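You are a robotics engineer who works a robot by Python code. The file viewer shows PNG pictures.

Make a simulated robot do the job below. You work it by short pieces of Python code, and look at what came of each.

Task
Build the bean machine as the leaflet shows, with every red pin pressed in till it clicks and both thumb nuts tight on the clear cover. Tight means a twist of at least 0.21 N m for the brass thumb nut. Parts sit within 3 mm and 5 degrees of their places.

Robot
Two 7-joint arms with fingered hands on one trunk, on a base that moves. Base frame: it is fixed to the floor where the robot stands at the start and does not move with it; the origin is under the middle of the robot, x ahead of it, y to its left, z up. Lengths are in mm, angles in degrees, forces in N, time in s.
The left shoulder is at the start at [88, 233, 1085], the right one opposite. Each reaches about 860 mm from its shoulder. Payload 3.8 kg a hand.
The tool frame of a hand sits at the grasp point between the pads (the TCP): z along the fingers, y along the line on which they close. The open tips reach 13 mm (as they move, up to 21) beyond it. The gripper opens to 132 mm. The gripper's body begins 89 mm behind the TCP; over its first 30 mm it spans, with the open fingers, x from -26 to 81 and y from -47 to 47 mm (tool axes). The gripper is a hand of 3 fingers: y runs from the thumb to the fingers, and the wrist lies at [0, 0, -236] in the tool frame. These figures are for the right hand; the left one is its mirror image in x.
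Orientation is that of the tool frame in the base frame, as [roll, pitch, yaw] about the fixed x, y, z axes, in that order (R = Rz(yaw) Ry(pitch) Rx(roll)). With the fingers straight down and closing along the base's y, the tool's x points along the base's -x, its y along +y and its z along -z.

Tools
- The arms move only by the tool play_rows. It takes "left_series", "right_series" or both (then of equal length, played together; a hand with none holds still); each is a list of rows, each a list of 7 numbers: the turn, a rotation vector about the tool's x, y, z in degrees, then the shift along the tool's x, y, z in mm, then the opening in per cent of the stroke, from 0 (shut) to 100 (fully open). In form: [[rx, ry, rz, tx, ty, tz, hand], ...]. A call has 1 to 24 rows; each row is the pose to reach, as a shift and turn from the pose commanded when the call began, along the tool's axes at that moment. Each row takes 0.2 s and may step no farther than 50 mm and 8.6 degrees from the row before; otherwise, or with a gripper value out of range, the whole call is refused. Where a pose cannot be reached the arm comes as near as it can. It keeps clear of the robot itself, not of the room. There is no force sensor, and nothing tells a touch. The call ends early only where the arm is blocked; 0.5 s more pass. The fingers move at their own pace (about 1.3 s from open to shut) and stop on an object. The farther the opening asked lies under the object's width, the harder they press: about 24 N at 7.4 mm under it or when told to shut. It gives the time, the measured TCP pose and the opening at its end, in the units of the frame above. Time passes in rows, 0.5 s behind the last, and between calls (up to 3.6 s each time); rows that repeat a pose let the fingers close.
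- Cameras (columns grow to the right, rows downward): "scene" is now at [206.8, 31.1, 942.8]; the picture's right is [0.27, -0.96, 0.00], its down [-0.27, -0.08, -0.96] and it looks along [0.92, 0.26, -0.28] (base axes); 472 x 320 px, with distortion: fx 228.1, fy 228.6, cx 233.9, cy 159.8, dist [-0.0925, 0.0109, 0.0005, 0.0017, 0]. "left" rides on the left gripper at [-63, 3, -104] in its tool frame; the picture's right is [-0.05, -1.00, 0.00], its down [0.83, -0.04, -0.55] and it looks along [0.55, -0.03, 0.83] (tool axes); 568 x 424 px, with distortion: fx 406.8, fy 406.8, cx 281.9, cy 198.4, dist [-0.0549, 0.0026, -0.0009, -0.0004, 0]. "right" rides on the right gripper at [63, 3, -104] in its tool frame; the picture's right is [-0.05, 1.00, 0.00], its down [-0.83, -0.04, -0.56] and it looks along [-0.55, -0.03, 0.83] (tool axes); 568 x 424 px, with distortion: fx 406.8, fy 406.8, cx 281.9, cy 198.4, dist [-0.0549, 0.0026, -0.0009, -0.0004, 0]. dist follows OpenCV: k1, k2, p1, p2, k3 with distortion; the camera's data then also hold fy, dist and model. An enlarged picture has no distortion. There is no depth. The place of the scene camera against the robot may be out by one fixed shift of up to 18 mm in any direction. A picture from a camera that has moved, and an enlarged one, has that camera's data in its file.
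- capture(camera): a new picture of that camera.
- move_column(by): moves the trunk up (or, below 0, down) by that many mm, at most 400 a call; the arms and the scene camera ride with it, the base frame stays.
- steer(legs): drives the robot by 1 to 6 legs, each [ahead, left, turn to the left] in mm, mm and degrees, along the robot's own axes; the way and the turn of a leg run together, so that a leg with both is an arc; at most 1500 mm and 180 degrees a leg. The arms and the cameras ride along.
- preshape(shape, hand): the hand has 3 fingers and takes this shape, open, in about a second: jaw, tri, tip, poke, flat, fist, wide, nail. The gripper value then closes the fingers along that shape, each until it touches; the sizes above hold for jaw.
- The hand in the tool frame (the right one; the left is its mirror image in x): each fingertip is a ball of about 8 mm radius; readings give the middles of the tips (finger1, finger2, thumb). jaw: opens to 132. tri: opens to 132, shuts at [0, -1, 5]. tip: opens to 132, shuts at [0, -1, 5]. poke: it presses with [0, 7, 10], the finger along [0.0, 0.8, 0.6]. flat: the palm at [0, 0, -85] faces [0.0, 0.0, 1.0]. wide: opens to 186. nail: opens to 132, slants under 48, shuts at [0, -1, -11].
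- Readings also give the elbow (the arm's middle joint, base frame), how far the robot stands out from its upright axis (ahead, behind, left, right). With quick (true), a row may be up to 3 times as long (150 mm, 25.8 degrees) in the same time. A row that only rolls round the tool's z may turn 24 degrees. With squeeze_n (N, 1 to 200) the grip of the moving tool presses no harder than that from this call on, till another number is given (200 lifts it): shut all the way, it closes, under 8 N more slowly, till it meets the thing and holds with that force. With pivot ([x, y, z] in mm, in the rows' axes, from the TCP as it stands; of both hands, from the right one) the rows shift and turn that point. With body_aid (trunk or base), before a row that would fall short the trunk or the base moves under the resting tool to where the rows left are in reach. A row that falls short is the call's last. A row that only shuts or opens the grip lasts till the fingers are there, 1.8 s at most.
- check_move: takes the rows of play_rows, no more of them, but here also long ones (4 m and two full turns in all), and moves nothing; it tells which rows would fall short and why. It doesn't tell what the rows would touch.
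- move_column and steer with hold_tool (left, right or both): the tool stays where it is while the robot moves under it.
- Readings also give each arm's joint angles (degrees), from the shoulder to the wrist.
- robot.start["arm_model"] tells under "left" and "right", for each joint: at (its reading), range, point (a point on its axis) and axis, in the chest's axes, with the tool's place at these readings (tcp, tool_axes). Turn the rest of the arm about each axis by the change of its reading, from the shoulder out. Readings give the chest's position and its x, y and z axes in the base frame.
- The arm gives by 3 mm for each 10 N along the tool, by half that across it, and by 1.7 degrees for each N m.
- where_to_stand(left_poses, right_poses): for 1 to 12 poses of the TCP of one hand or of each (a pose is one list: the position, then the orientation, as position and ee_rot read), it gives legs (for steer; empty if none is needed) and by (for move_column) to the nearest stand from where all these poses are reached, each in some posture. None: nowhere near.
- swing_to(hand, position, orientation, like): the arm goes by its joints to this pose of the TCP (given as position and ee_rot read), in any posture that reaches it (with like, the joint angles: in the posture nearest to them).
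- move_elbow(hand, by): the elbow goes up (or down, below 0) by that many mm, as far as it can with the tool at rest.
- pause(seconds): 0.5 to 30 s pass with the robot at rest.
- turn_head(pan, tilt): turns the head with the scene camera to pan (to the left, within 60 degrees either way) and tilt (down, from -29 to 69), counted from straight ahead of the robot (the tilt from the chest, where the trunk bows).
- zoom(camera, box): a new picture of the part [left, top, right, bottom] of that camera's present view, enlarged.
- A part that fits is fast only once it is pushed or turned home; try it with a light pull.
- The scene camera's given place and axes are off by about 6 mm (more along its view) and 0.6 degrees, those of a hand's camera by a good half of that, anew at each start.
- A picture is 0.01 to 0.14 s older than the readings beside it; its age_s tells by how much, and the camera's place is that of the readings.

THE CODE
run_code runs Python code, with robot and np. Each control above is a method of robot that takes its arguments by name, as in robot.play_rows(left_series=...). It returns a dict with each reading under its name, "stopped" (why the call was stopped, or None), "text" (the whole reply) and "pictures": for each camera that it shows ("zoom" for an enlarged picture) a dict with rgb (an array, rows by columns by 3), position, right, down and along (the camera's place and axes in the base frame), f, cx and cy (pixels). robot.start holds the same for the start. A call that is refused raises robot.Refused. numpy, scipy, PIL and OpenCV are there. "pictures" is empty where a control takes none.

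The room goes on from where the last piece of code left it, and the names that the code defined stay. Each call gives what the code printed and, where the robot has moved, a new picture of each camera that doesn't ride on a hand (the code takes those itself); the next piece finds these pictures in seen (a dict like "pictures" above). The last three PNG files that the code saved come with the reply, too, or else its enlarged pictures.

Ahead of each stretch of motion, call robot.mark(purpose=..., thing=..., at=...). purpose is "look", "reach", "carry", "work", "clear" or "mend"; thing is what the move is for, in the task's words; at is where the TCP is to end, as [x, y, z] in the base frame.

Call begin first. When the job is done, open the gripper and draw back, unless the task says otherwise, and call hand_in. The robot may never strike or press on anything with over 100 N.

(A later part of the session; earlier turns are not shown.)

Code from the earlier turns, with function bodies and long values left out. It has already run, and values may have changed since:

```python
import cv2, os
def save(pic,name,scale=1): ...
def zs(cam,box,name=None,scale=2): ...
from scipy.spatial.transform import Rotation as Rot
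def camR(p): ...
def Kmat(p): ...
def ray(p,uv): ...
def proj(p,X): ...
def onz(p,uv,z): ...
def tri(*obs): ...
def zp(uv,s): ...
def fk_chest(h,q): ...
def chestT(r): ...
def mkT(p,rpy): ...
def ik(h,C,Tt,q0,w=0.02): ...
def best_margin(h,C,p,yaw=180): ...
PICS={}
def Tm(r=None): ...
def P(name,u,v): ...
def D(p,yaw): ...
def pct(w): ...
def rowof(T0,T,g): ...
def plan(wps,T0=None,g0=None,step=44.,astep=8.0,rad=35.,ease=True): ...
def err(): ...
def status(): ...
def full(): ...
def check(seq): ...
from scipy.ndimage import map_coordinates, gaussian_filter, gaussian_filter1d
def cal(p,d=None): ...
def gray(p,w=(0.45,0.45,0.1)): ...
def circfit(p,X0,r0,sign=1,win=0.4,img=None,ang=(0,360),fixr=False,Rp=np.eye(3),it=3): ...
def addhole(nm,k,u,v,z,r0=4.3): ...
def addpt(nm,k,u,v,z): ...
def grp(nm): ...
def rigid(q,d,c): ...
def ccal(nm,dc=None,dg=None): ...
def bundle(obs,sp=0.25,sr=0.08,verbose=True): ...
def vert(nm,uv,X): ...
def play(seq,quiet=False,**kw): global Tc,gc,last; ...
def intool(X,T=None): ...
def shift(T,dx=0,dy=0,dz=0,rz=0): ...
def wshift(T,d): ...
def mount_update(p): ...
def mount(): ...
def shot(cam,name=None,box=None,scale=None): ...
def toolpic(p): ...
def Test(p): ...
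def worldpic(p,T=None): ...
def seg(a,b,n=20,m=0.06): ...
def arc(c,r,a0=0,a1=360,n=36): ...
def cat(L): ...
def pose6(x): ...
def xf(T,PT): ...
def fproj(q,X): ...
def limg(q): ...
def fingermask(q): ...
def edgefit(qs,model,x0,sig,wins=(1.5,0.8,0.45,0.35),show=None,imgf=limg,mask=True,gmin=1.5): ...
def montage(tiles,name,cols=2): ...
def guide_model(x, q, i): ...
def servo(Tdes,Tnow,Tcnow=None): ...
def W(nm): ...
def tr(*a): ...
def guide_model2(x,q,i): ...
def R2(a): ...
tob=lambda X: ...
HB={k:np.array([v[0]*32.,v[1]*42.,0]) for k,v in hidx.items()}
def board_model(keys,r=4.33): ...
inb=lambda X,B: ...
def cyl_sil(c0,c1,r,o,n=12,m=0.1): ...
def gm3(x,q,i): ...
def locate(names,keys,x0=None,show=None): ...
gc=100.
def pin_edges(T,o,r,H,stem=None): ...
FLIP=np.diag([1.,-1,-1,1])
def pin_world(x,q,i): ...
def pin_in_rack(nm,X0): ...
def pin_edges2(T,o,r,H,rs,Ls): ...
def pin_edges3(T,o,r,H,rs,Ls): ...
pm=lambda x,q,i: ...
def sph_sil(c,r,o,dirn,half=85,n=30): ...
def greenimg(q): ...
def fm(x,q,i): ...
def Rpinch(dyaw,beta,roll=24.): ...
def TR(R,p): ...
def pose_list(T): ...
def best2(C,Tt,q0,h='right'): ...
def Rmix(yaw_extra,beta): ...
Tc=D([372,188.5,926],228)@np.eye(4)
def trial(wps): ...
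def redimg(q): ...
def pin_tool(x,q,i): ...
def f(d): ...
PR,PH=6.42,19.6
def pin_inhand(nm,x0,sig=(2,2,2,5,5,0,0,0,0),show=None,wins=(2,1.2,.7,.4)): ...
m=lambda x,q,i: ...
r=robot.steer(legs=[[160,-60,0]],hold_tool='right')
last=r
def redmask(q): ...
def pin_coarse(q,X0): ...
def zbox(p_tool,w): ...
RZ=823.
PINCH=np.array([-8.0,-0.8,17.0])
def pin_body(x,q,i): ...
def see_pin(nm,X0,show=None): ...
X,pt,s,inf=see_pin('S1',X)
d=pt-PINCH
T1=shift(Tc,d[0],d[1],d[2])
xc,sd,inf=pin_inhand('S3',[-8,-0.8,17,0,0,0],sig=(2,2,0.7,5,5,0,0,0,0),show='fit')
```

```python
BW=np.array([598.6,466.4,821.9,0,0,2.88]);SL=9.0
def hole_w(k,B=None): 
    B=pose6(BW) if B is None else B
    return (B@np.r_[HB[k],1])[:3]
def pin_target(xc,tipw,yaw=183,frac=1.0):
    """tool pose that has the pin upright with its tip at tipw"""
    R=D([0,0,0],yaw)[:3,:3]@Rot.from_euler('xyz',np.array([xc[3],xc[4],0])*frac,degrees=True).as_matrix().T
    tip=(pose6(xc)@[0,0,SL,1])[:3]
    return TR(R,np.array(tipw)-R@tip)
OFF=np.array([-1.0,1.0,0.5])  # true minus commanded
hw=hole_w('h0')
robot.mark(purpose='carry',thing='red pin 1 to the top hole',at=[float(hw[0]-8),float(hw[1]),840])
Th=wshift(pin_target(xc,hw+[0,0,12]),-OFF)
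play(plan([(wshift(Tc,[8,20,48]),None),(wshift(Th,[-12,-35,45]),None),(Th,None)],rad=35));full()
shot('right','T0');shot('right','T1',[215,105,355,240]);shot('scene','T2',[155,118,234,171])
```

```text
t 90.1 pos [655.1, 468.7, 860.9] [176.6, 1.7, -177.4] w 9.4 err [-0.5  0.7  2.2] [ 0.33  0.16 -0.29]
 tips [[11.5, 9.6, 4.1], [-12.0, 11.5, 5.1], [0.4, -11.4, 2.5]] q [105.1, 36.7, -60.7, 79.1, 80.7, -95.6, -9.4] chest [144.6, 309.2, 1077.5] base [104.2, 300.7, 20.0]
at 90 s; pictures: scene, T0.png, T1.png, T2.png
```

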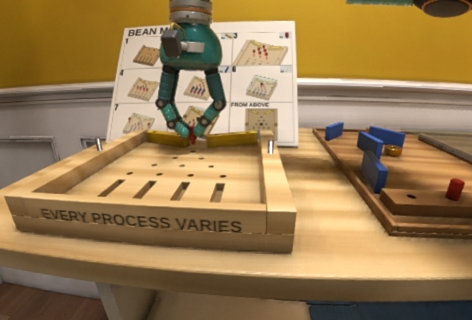

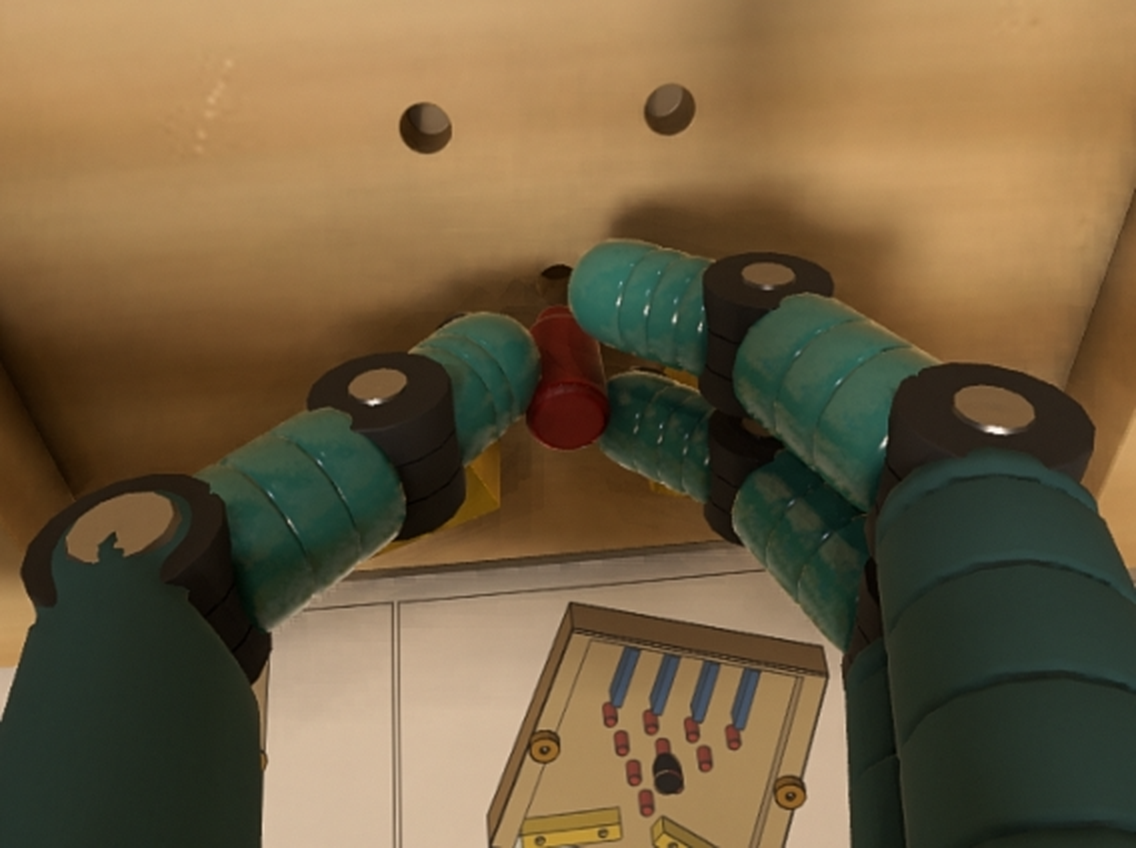

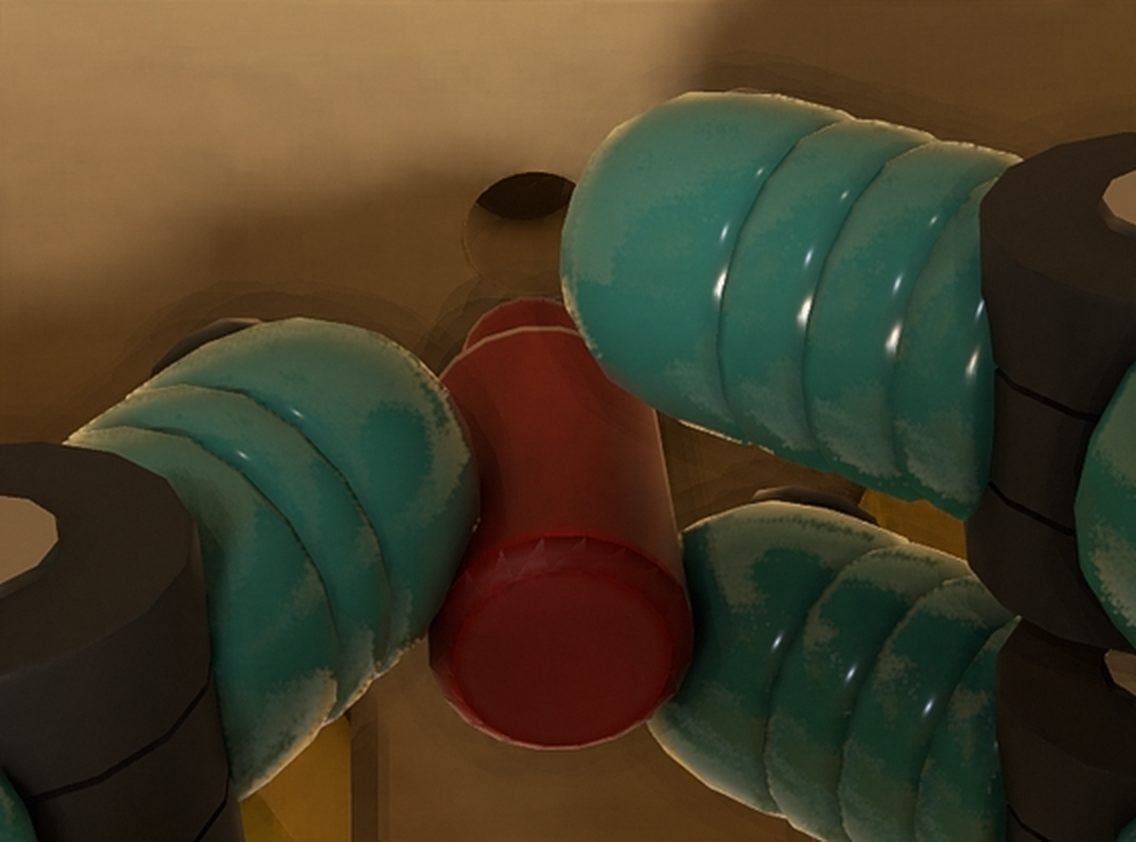

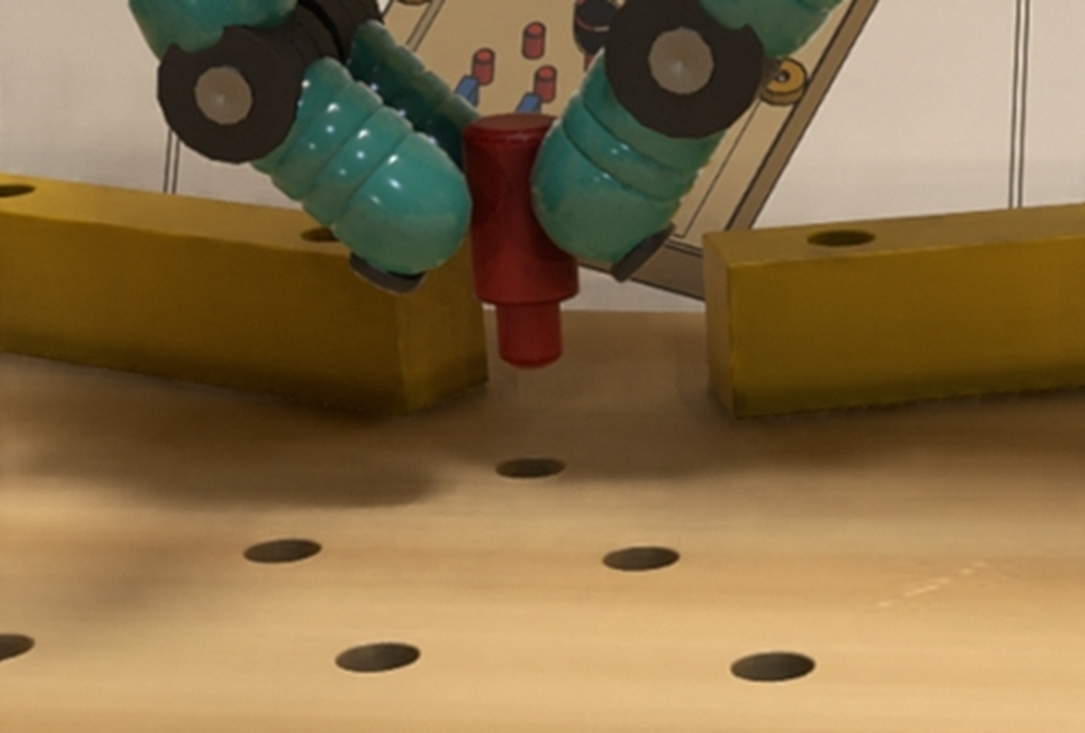

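```python
SLOTY=[-63,-21,21,63];SLOTX=(-126.3,-51.5);SLW=5.3
def slot_edges(j,xmin=-100):
    y=SLOTY[j];return cat([seg((SLOTX[1],y-SLW,0),(SLOTX[1],y+SLW,0),6,.15),seg((xmin,y-SLW,0),(SLOTX[1],y-SLW,0),14),seg((xmin,y+SLW,0),(SLOTX[1],y+SLW,0),14)])
def bmodel(full_,half=(),slots=()):
    base=cat([arc(HB[k],4.33,n=24) for k in full_]+[arc(HB[k],4.33,180-55,180+55,14) for k in half]+[slot_edges(j) for j in slots])
    return lambda x,q,i: xf(pose6(x),base)
def inframe(q,B):
    q=dict(q);q['position']=inb(q['position'],B)
    for k in('right','down','along'): q[k]=B[:3,:3].T@q[k]
    return q
def sbox(Xw,w=79):
    q=cal(PICS['R3']);u,v=fproj(q,np.array([Xw],float))[0];h=w*320/472
    l=np.clip(u-w/2,0,472-w);t=np.clip(v-h/2,0,320-h);return [l,t,l+w,t+h]
def pin_side_edges(T,o,r,H):
    ol=T[:3,:3].T@(o-T[:3,3]);a=np.degrees(np.arctan2(ol[1],ol[0]))
    return xf(T,cat([arc((0,0,0),r,a-75,a+75,20),cyl_sil((0,0,0),(0,0,-H),r,ol,16,0.04),cyl_sil((0,0,3),(0,0,7.5),3.9,ol,6,0.05),arc((0,0,7.7),3.9,a-70,a+70,10)]))
BS=None
def measure_pin(tag,k,empty,xc,show=True,slots=()):
    global BS
    T=Test(PICS[tag+'0'])
    hq=[W(tag+'0'),W(tag+'1')]
    vis=[h for h in empty if h!=k and HB[h][0]<=HB[k][0]]
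    xb,sd,inf=edgefit(hq,bmodel(vis,[k],slots),BW,[3,3,0.8,.12,.12,.15],wins=(3,1.5,.8,.4),show='fitb' if show else None)
    Bh=pose6(xb)
    xc2,sd2,inf2=pin_inhand(tag+'1',xc,sig=(1.5,1.5,0.5,4,4,0,0,0,0))
    Pb=np.linalg.inv(Bh)@T@pose6(xc2);tip=(Pb@[0,0,SL,1])[:3]-HB[k]
    qs_=cal(PICS[tag+'2'])
    xs,sd,infs=edgefit([qs_],bmodel(empty,(),slots),BW if BS is None else BS,[3,3,3,.15,.15,.3],wins=(3,1.5,.8,.4),mask=False)
    BS=xs;Bs=pose6(xs)
    q1=inframe(W(tag+'1'),Bh);q2=inframe(qs_,Bs)
    m=lambda x,q,i: pin_edges(Pb@pose6(x),q['position'],PR,PH,(3.9,7.7)) if i==0 else pin_side_edges(Pb@pose6(x),q['position'],PR,PH)
    xx,sd,infj=edgefit([q1,q2],m,np.zeros(6),[1,1,1,2,2,0],wins=(1.5,.8,.4),show='fit' if show else None)
    Pj=Pb@pose6(xx);tipj=(Pj@[0,0,SL,1])[:3]-HB[k]
    print(tag,'board',xb,inf,'scene',xs,infs,'\n pin',xc2[:5],inf2,'tip hand',tip,'joint',tipj,infj,'tilt',np.degrees(Pj[:2,2]))
    return dict(xb=xb,xc=xc2,tip=tip,tipj=tipj,Pj=Pj,Bh=Bh,T=T)
EMPTY=list(HB)
M=measure_pin('T','h0',EMPTY,xc)
```

```text
T board [599.06 466.76 822.07  -0.    -0.03   2.89] (66, 0.056) scene [600.18 466.88 821.47  -0.01   0.21   2.82] (128, 0.093) 
 pin [-7.84 -0.53 16.48  2.65  0.27] (45, 0.025) tip hand [ 0.66 -0.75 13.55] joint [ 0.22 -1.04 13.61] (90, 0.075) tilt [0.5  0.06]
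at 90 s; pictures: fitb.png, fit.png
```

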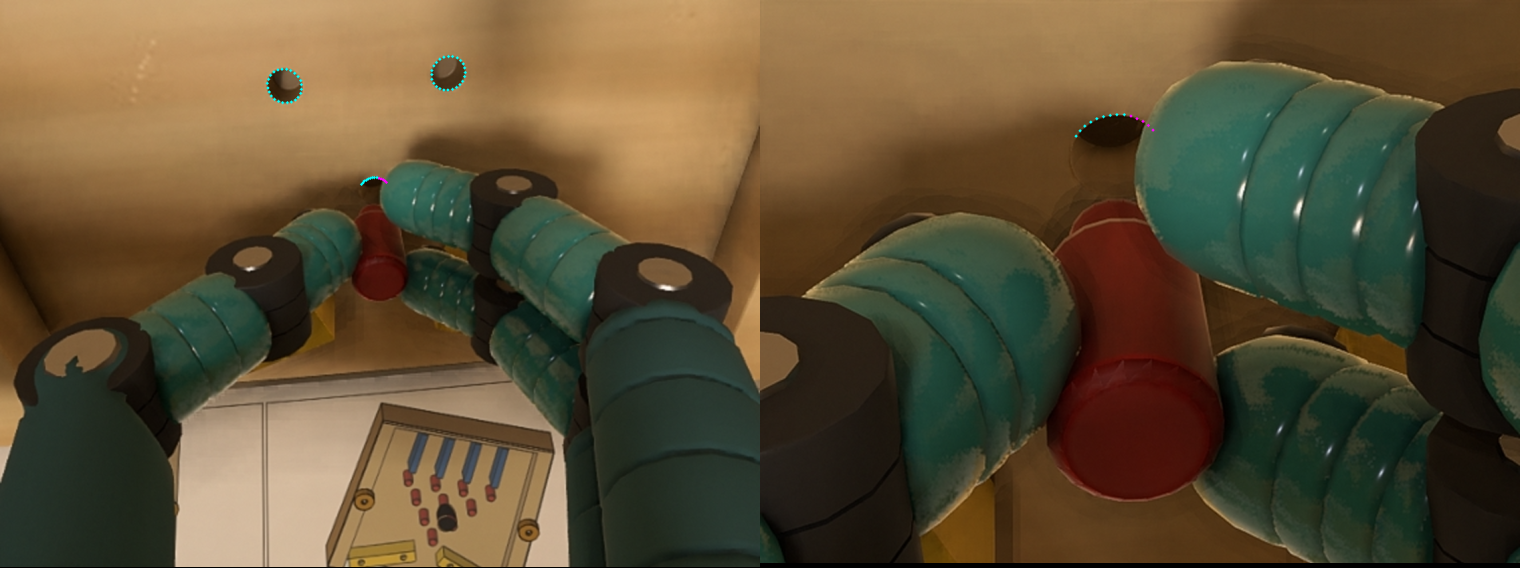

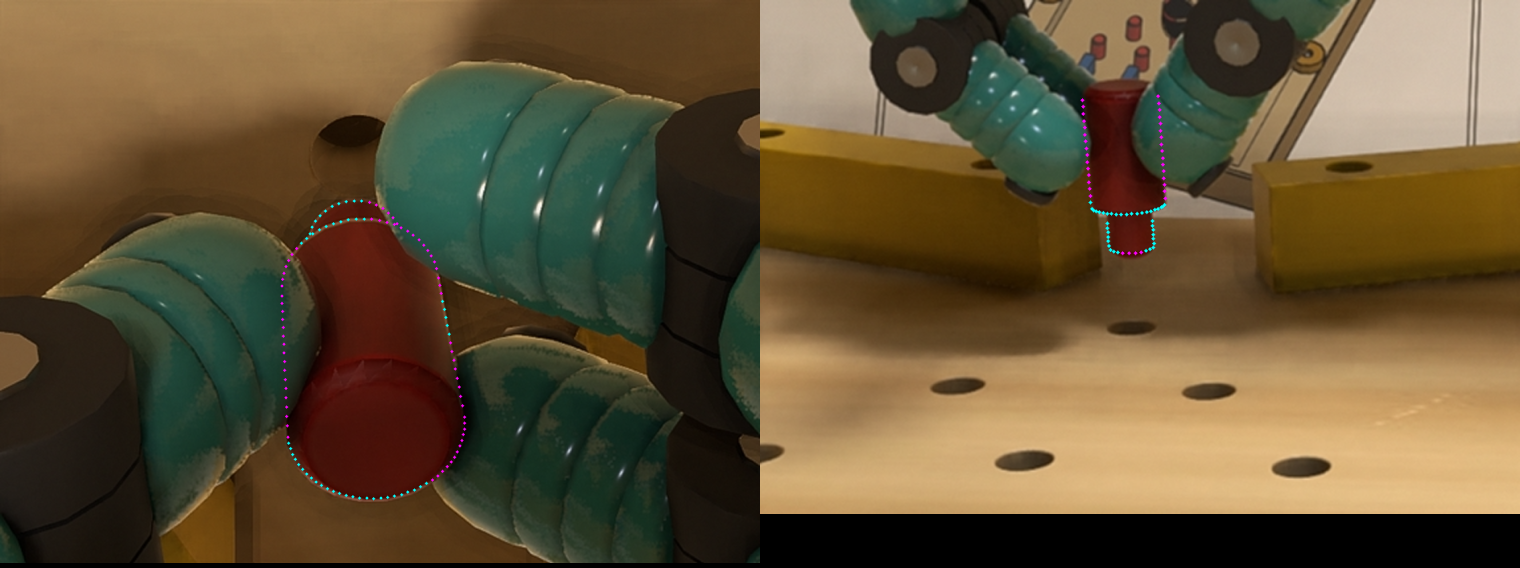

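```python
t=M['tipj'];dw=-(M['Bh'][:3,:3]@[t[0],t[1],0])
T1=wshift(Tc,dw);TIN=T1.copy();h0_=t[2]
play([(wshift(T1,[0,0,-dz]),gc) for dz in (5,10,13,16,19)])
def pin_height(nm,k,empty,z0,show=None):
    qs_=cal(PICS[nm])
    xs,sd,infs=edgefit([qs_],bmodel([h for h in empty if h!=k],(),()),BS,[3,3,3,.15,.15,.3],wins=(3,1.5,.8,.4),mask=False)
    q2=inframe(qs_,pose6(xs))
    def m(x,q,i):
        T=pose6(x)@FLIP;ol=T[:3,:3].T@(q['position']-T[:3,3]);a=np.degrees(np.arctan2(ol[1],ol[0]))
        return xf(T,cat([arc((0,0,0),PR,a-80,a+80,24),cyl_sil((0,0,0),(0,0,-PH),PR,ol,16,0.04),arc((0,0,-21),5.0,a+120,a+240,12)]))
    x,sd,inf=edgefit([q2],m,[*HB[k][:2],z0,0,0,0],[0.1,1,3,3,0.5,0],wins=(2,1,.5),show=show,mask=False)
    return x[:3]-HB[k],x[3],inf
shot('scene','T3',[155,118,234,171]);print(pin_height('T3','h0',EMPTY,3.6))
play([(wshift(T1,[0,0,-dz]),gc) for dz in (21.5,23.5)])
shot('scene','T4',[155,118,234,171]);print(pin_height('T4','h0',EMPTY,1.5,show='fit'))
```

```text
t 91.4 pos [655.3, 469.8, 843.8] [176.4, 1.8, -177.5] w 9.5 err [-0.   0.8  4.1] [ 0.53  0.07 -0.38]
(array([ 0.  , -0.39,  4.35]), np.float64(-1.0096665475235571), (53, 0.234))
t 92.0 pos [656.2, 471.9, 842.2] [176.4, 1.8, -177.5] w 9.5 err [0.9 2.9 7. ] [ 0.53  0.07 -0.38]
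(array([-0.  ,  0.29,  0.96]), np.float64(2.0331253845343045), (51, 0.16))
at 92 s; pictures: scene, T3.png, T4.png, fit.png
```

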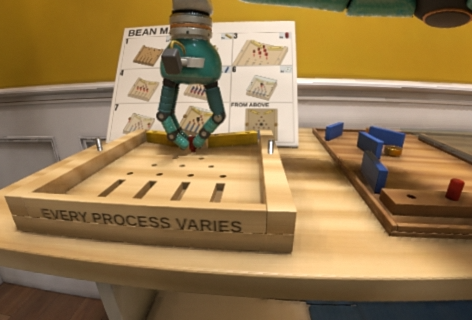

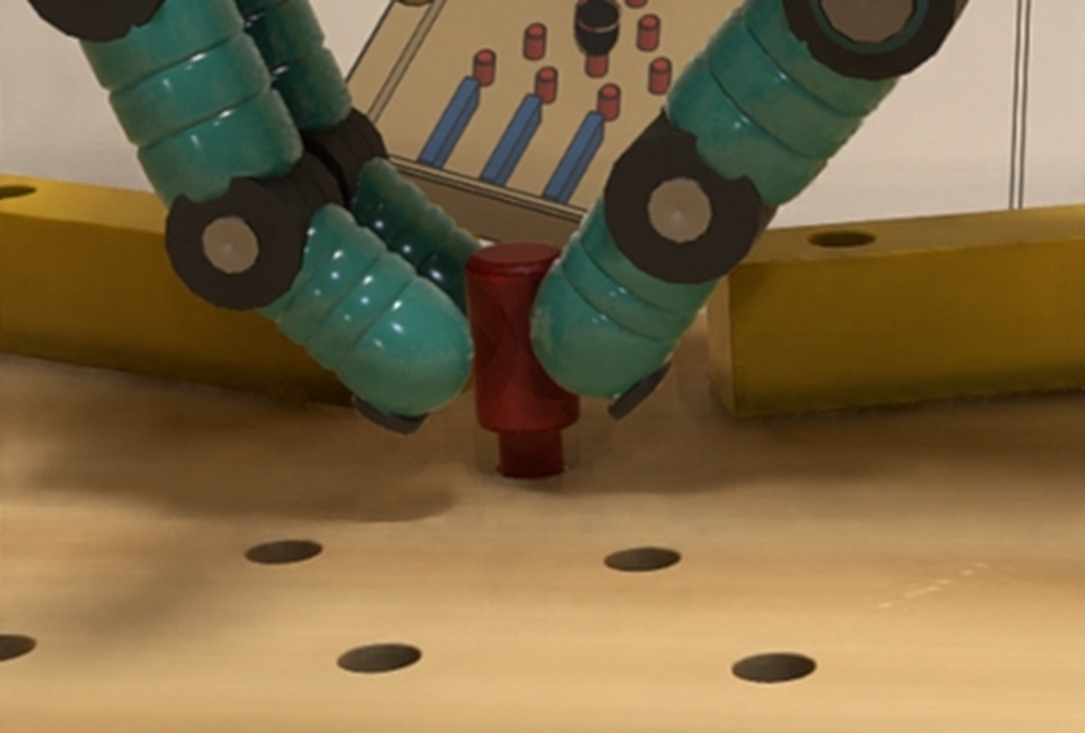

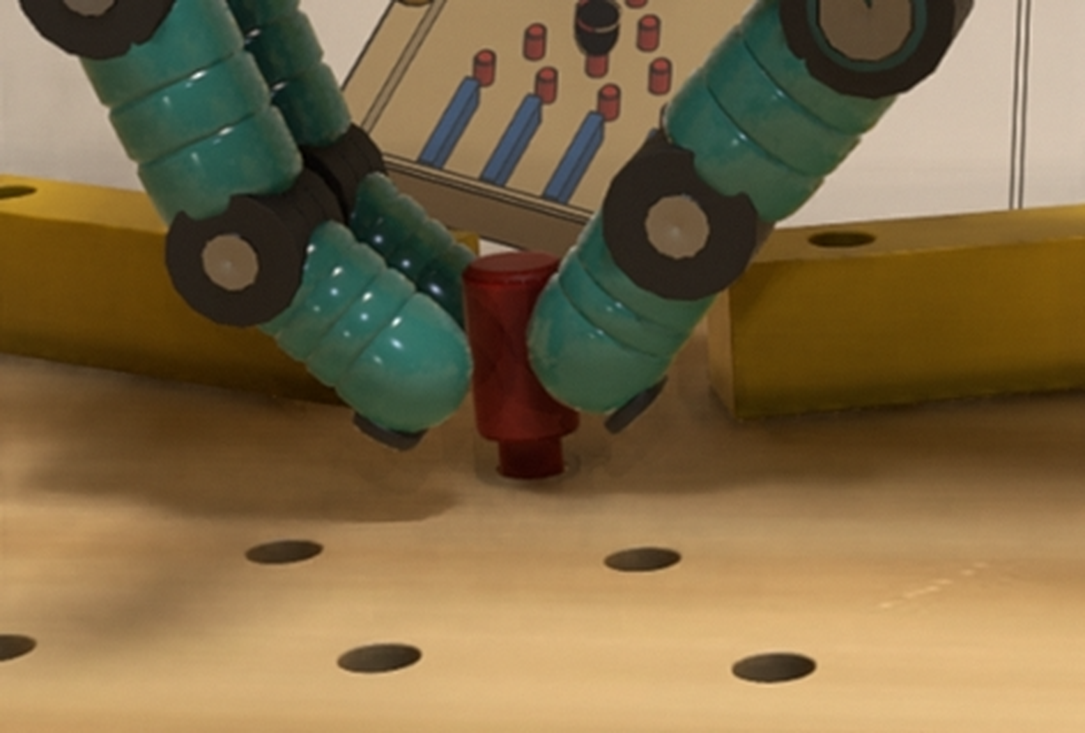

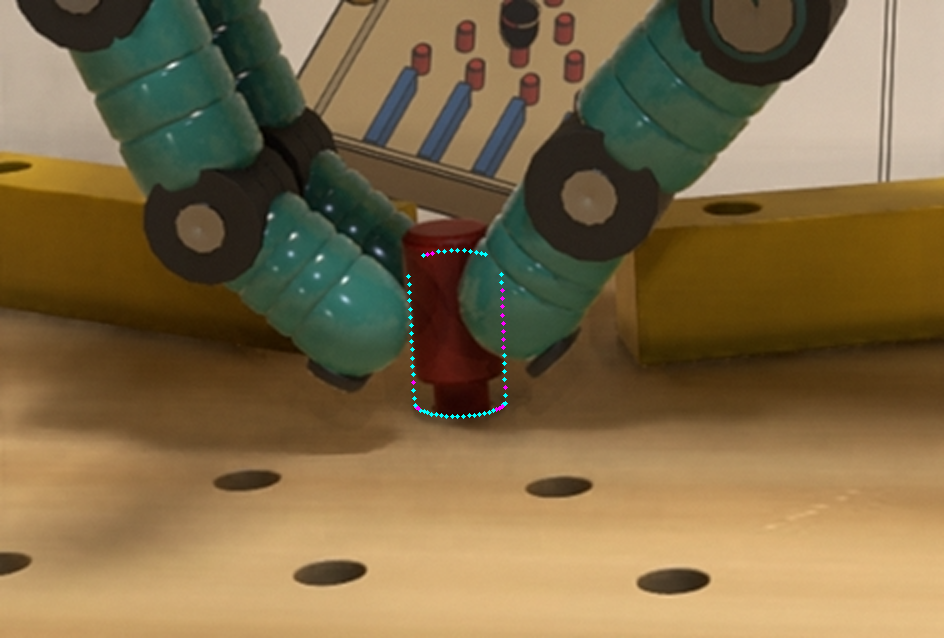

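```python
robot.mark(purpose='work',thing='press red pin 1 in till it clicks',at=[655,470,838])
def pin_height(nm,k,empty,show=None):
    qs_=cal(PICS[nm])
    xs,sd,infs=edgefit([qs_],bmodel([h for h in empty if h!=k],(),()),BS,[3,3,3,.15,.15,.3],wins=(3,1.5,.8,.4),mask=False)
    q2=inframe(qs_,pose6(xs));im=q2['rgb'].astype(float)+3
    red=(im[...,0]/im[...,1]>2.2)
    zs_=np.arange(15,36,0.1);fr=[]
    for z in zs_:
        uv=fproj(q2,np.array([[HB[k][0]+5,HB[k][1]+y,z] for y in np.linspace(-2,2,9)]))
        fr.append(map_coordinates(red.astype(float),[uv[:,1],uv[:,0]],order=1).mean())
    fr=np.array(fr);i=np.argmax(fr<0.5);z0=zs_[i]-21
    def m(x,q,i):
        T=pose6(x)@FLIP;ol=T[:3,:3].T@(q['position']-T[:3,3]);a=np.degrees(np.arctan2(ol[1],ol[0]))
        return xf(T,cat([arc((0,0,0),PR,a-80,a+80,24),cyl_sil((0,0,0),(0,0,-PH),PR,ol,16,0.04),arc((0,0,-21),5.0,a+120,a+240,12)]))
    x,sd,inf=edgefit([q2],m,[*HB[k][:2],z0,0,0,0],[0.1,1,1,3,0.5,0],wins=(1,.5),show=show,mask=False)
    return round(z0,2),x[:3]-HB[k],round(x[3],1),inf
print(pin_height('T3','h0',EMPTY),pin_height('T4','h0',EMPTY))
play([(Tc,pct(2))],squeeze_n=20);full()
shot('scene','T5',[155,118,234,171]);print(pin_height('T5','h0',EMPTY))
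play([(wshift(T1,[0,0,-dz]),gc) for dz in (25.5,27.5)]);full()
shot('scene','T6',[155,118,234,171]);print(pin_height('T6','h0',EMPTY,show='fit'))
```

```text
(np.float64(-6.0), array([ 0.  ,  0.65, -5.54]), np.float64(2.9), (38, 0.176)) (np.float64(-6.0), array([-0.  ,  0.83, -6.36]), np.float64(3.1), (33, 0.123))
t 92.7 pos [655.4, 470.3, 840.5] [176.4, 2.0, -177.4] w 7.0 err [0.1 1.3 5.3] [ 0.54 -0.13 -0.28]
 tips [[12.0, 0.3, 0.3], [-12.0, 11.5, 5.1], [-0.5, -7.2, 2.4]] q [103.3, 36.2, -61.3, 79.1, 79.0, -93.8, -9.5] chest [144.3, 309.2, 1077.5] base [104.2, 300.8, 20.0]
(np.float64(-6.0), array([ 0.  , -0.48, -5.43]), np.float64(-1.9), (39, 0.201))
t 93.4 pos [655.4, 471.2, 840.3] [176.2, 2.2, -177.3] w 7.3 err [0.1 2.2 9.1] [ 0.75 -0.32 -0.18]
 tips [[12.0, 0.3, 0.3], [-12.3, 13.5, 4.8], [-0.5, -7.2, 2.4]] q [103.0, 36.3, -61.3, 79.4, 78.8, -93.5, -9.3] chest [144.1, 309.2, 1077.5] base [104.3, 300.8, 20.0]
(np.float64(-6.0), array([-0.  ,  0.89, -5.6 ]), np.float64(1.3), (40, 0.223))
at 93 s; pictures: scene, T5.png, T6.png, fit.png
```

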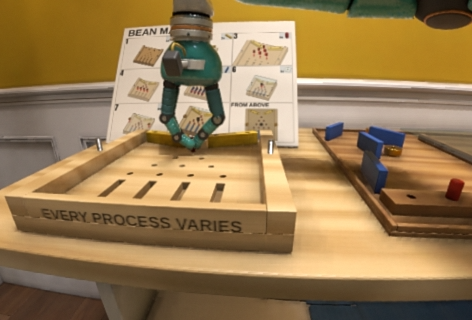

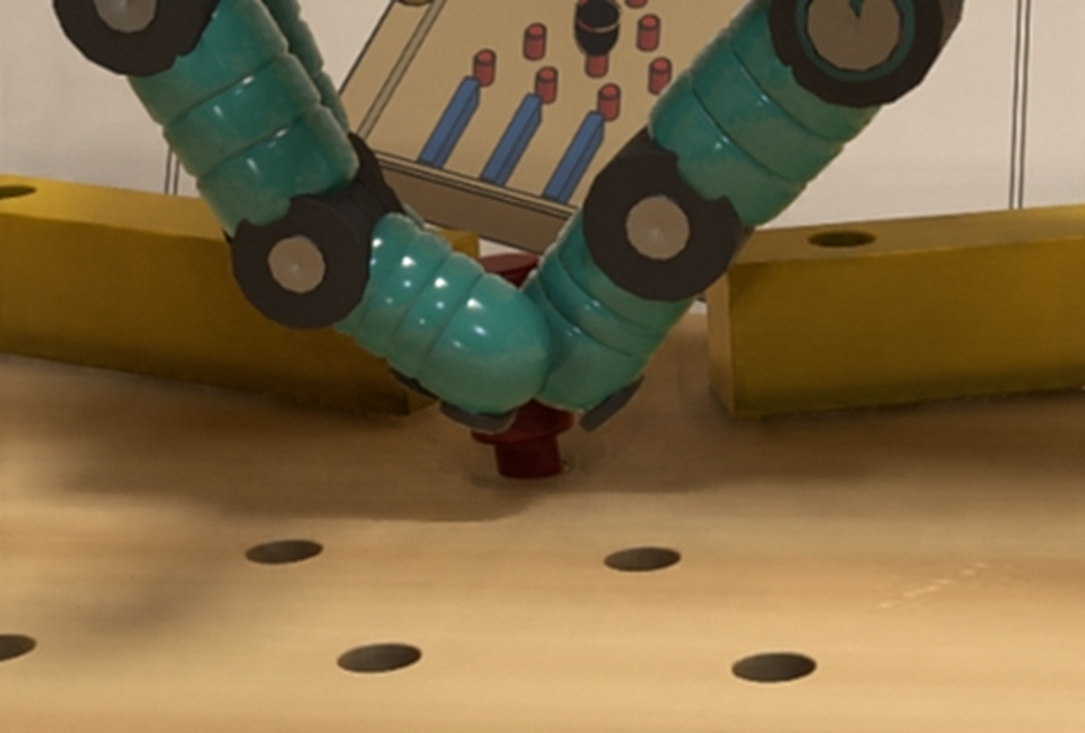

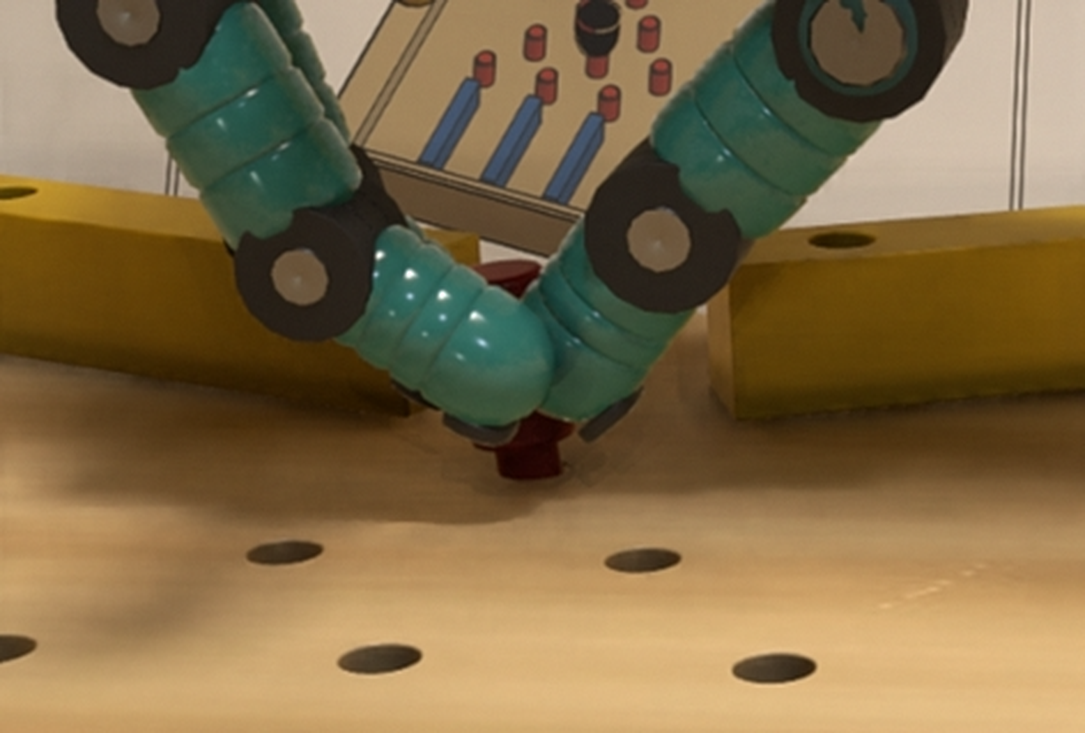

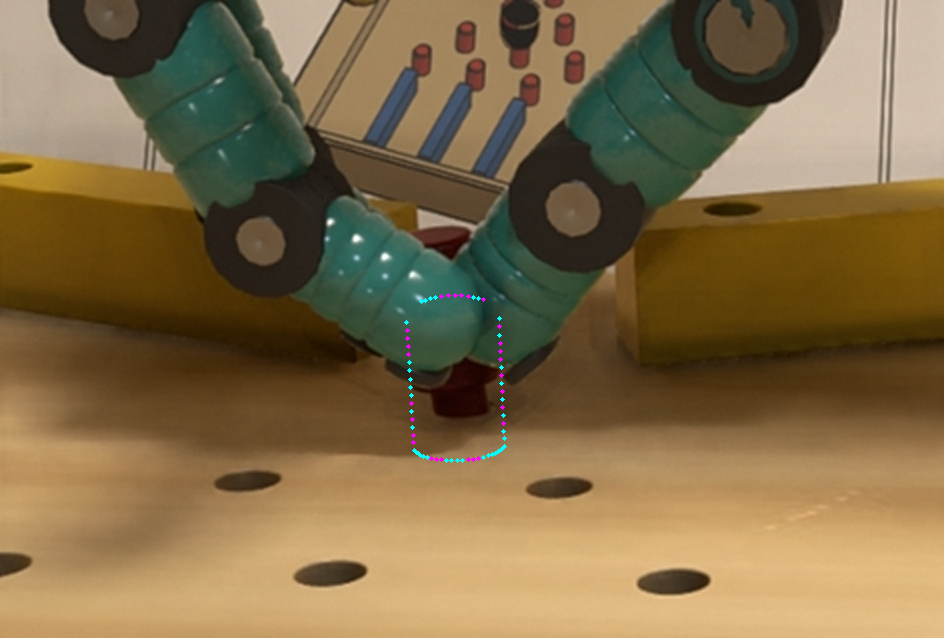

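```python
play([(wshift(T1,[0,0,-24]),pct(6)),(wshift(T1,[0,0,-21]),pct(6))],squeeze_n=5)
shot('scene','T7',[155,118,234,171])
play([(Tc,pct(20))]);full()
shot('scene','T8',[155,118,234,171]);shot('right','T9',[215,120,355,240])
```

```text
t 94.3 pos [654.4, 469.0, 841.5] [176.5, 1.9, -177.4] w 6.0 err [-0.9 -0.   3.8] [ 0.44 -0.04 -0.29]
t 95.5 pos [655.3, 469.6, 840.5] [176.4, 1.8, -177.5] w 20.4 err [-0.   0.6  2.8] [ 0.53  0.07 -0.38]
 tips [[11.6, 17.5, 4.3], [-12.8, 17.9, 4.8], [0.2, -18.9, 4.4]] q [103.1, 36.3, -61.2, 79.4, 79.1, -93.9, -9.3] chest [144.7, 309.4, 1077.4] base [104.2, 300.7, 20.0]
at 96 s; pictures: scene, T7.png, T8.png, T9.png
```

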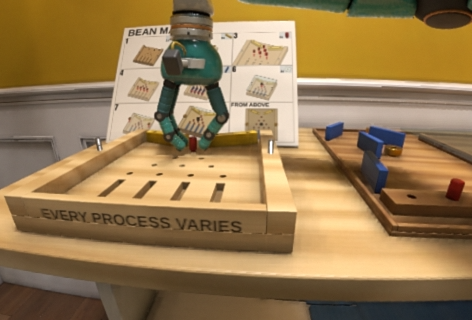

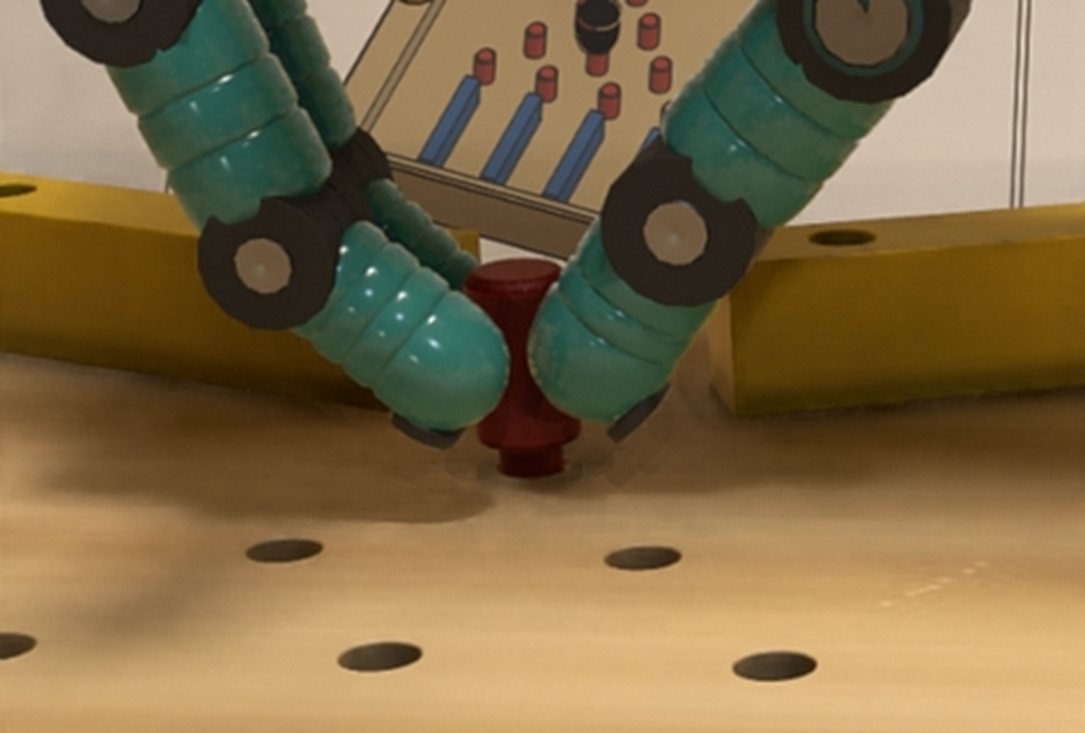

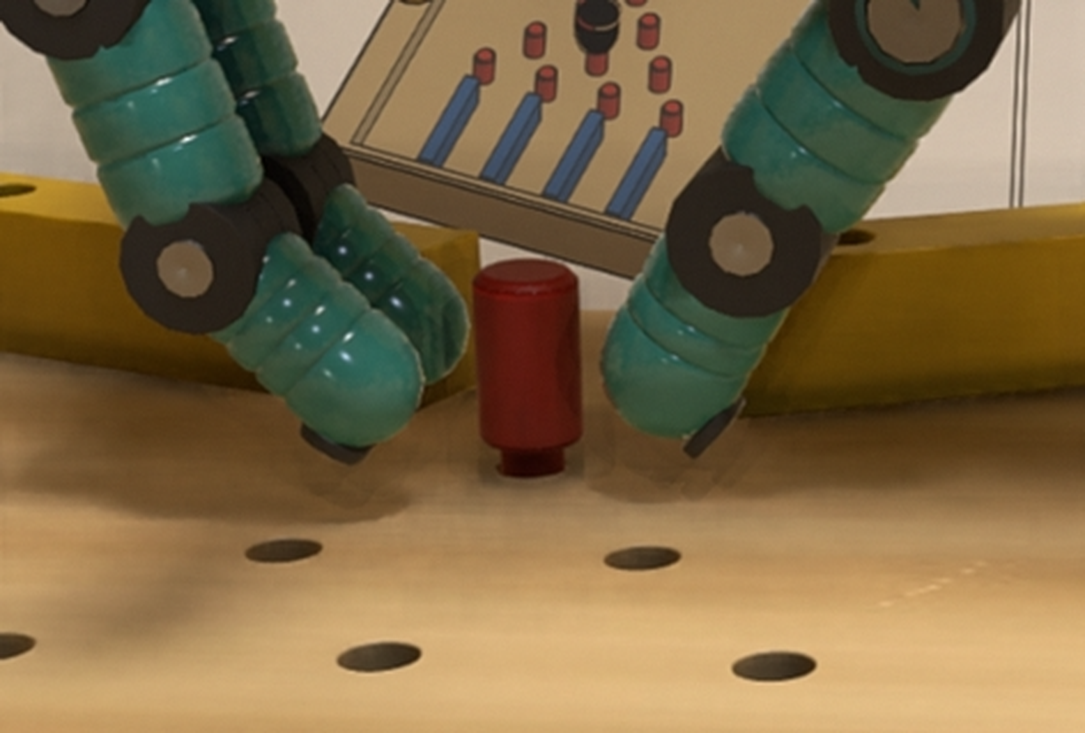

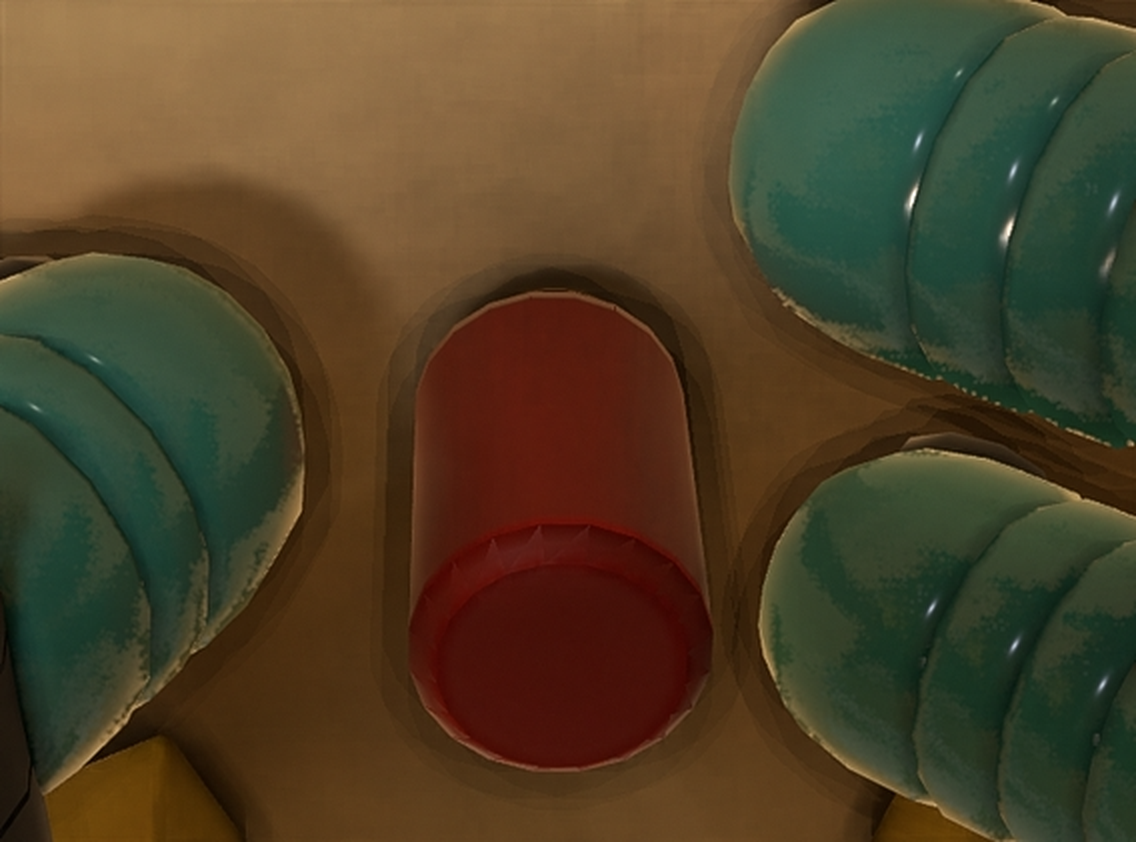

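```python
TH=np.array([-2.2,-5.5,9.5])
def pin_h(nm,k,empty):
    """height of the pin's top over the board and of its shoulder, from the scene camera"""
    qs_=cal(PICS[nm])
    xs,sd,infs=edgefit([qs_],bmodel([h for h in empty if h!=k],(),()),BS,[3,3,3,.15,.15,.3],wins=(3,1.5,.8,.4),mask=False)
    q2=inframe(qs_,pose6(xs));im=q2['rgb'].astype(float)+3;red=im[...,0]/im[...,1]
    v=q2['position'][:2]-HB[k][:2];v/=np.linalg.norm(v);u=np.array([-v[1],v[0]])
    zs_=np.arange(-3,9,0.05);out=[]
    for lat in (-5.2,5.2):
        c=HB[k][:2]+u*lat+v*np.sqrt(PR**2-lat**2)
        uv=fproj(q2,np.c_[np.tile(c,(len(zs_),1)),zs_]);pr=gaussian_filter1d(map_coordinates(red,[uv[:,1],uv[:,0]],order=1),6,order=1)
        out.append(round(float(zs_[np.argmax(pr)]),2))
    return out
for n in('T3','T4','T8'): print(n,pin_h(n,'h0',EMPTY))
Tn=Test(PICS['T9']);off=Tn[:3,3]-Tc[:3,3];print(off)
hw=hole_w('h0',M['Bh']);R=D([0,0,0],183)[:3,:3]
TP=TR(R,hw+[0,0,21]-R@TH-off)   # thumb just touching a seated pin
play([(wshift(Tc,[0,0,10]),gc),(wshift(Tc,[1.5,1,21]),gc),(wshift(TP,[0,0,11]),0.),(wshift(TP,[0,0,9]),0.),(wshift(TP,[0,0,8]),0.)],squeeze_n=200);full()
shot('scene','U0',[155,118,234,171]);shot('right','U1',[215,120,355,240])
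```

```text
T3 [6.9, 6.8]
T4 [5.65, 5.7]
T8 [4.9, 4.05]
[-0.67  0.06  2.25]
t 97.0 pos [661.0, 473.9, 861.4] [179.7, -0.1, -177.4] w 0.0 err [-0.2 -1.4  3.1] [ 0.29  0.11 -0.4 ]
 tips [[11.7, 4.8, 6.2], [-11.7, 5.8, 5.2], [-0.2, -7.0, 4.6]] q [107.4, 33.4, -62.3, 71.8, 82.2, -97.6, -12.4] chest [144.5, 309.4, 1078.0] base [104.2, 300.8, 20.0]
at 97 s; pictures: scene, U0.png, U1.png
```

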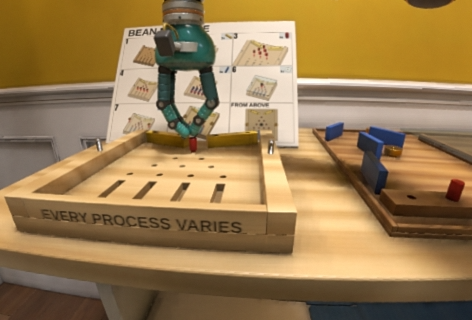

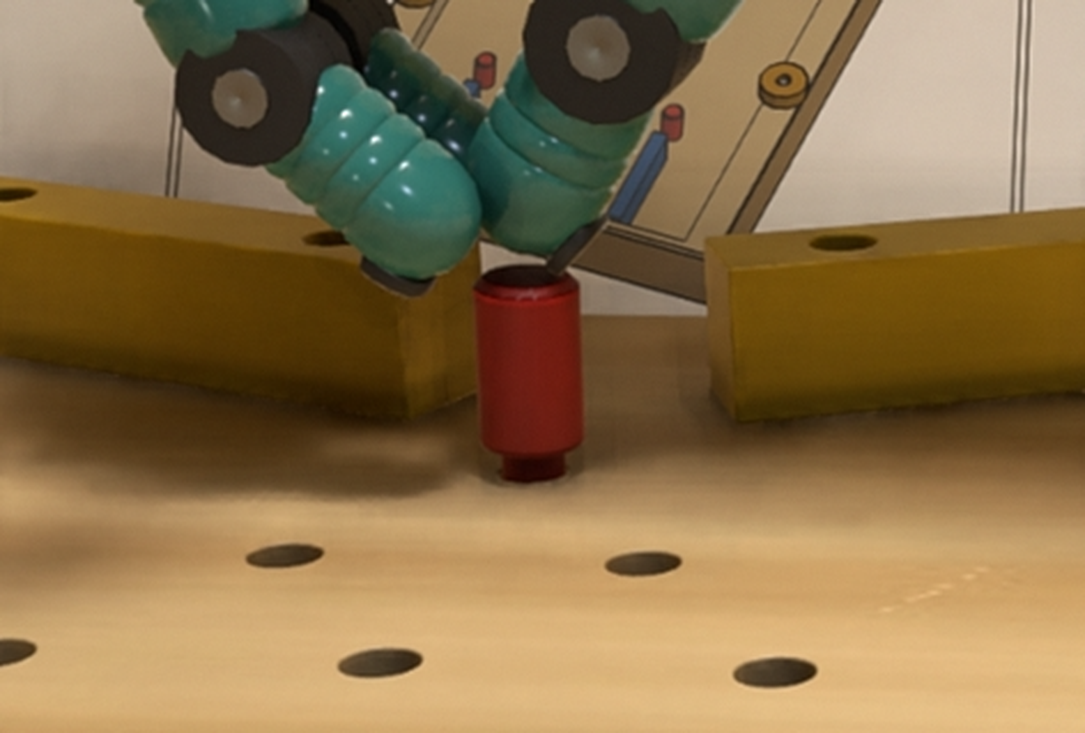

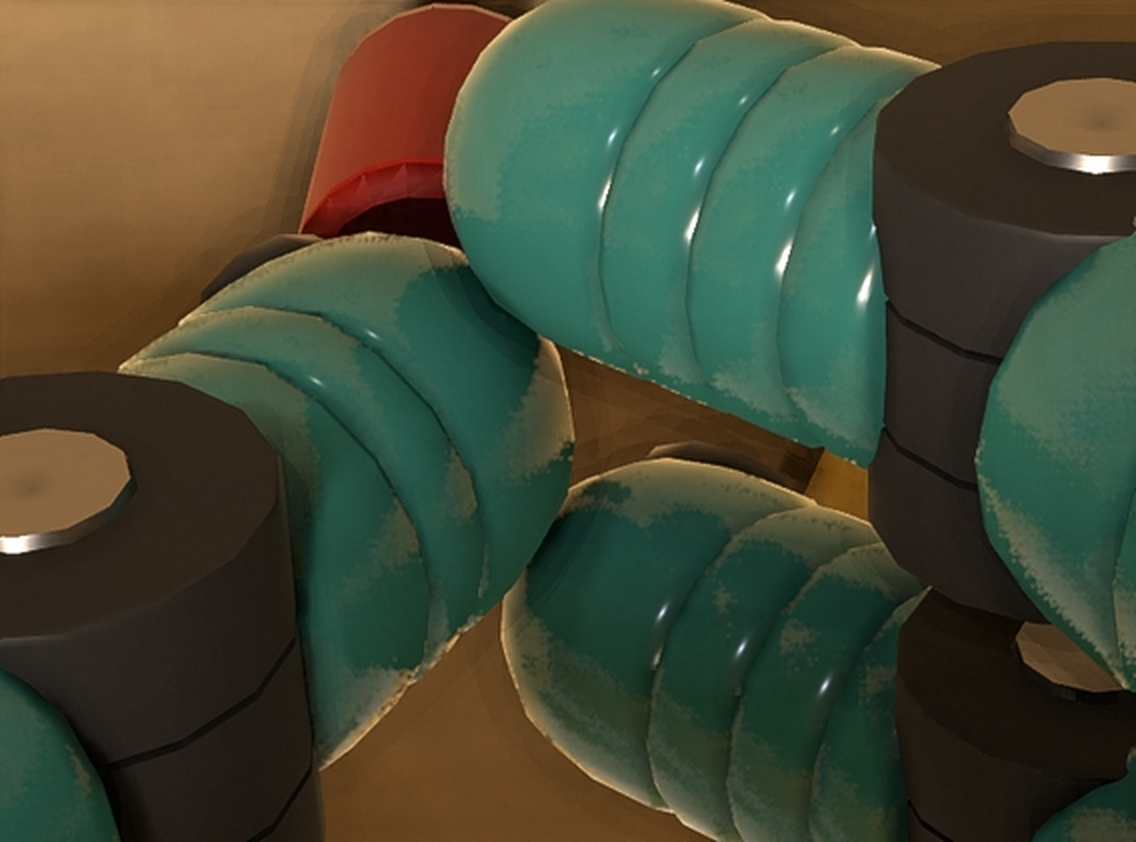

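```python
TP=shift(TP,0,1.3,0)
tiles=[]
for zs in ([5,2,-1,-4],[-6,-8],[-10,-12]):
    play([(wshift(TP,[0,0,z]),0.) for z in zs]);print(' tips',last['right_fingertips'])
    p=shot('scene','U2',[155,118,234,171]);h=pin_h('U2','h0',EMPTY);print(' shoulder',h);tiles.append(p['rgb'])
    if max(h)<0.7: break
montage(tiles,'m')
```

```text
t 98.2 pos [661.6, 477.7, 855.0] [179.3, 0.2, -177.5] w 0.0 err [0.5 1.1 8.7] [ 0.71 -0.17 -0.5 ]
 tips [[11.8, 0.1, 4.2], [-12.2, 0.9, 3.1], [0.3, 0.5, 0.1]]
 shoulder [3.5, 5.3]
t 98.9 pos [661.5, 477.6, 855.2] [179.2, 0.2, -177.5] w 0.0 err [ 0.4  1.  12.9] [ 0.81 -0.16 -0.5 ]
 tips [[11.9, 0.0, 3.3], [-12.2, 0.9, 3.1], [0.9, 1.8, -0.4]]
 shoulder [3.3, 5.35]
t 99.5 pos [661.8, 477.9, 852.7] [179.1, 0.2, -177.3] w 0.0 err [ 0.7  1.3 14.4] [ 0.91 -0.15 -0.3 ]
 tips [[11.9, 0.0, 3.3], [-12.2, 0.9, 3.1], [-0.2, 1.6, -1.0]]
 shoulder [3.1, 5.45]
at 99 s; pictures: scene, U2.png, m.png
```

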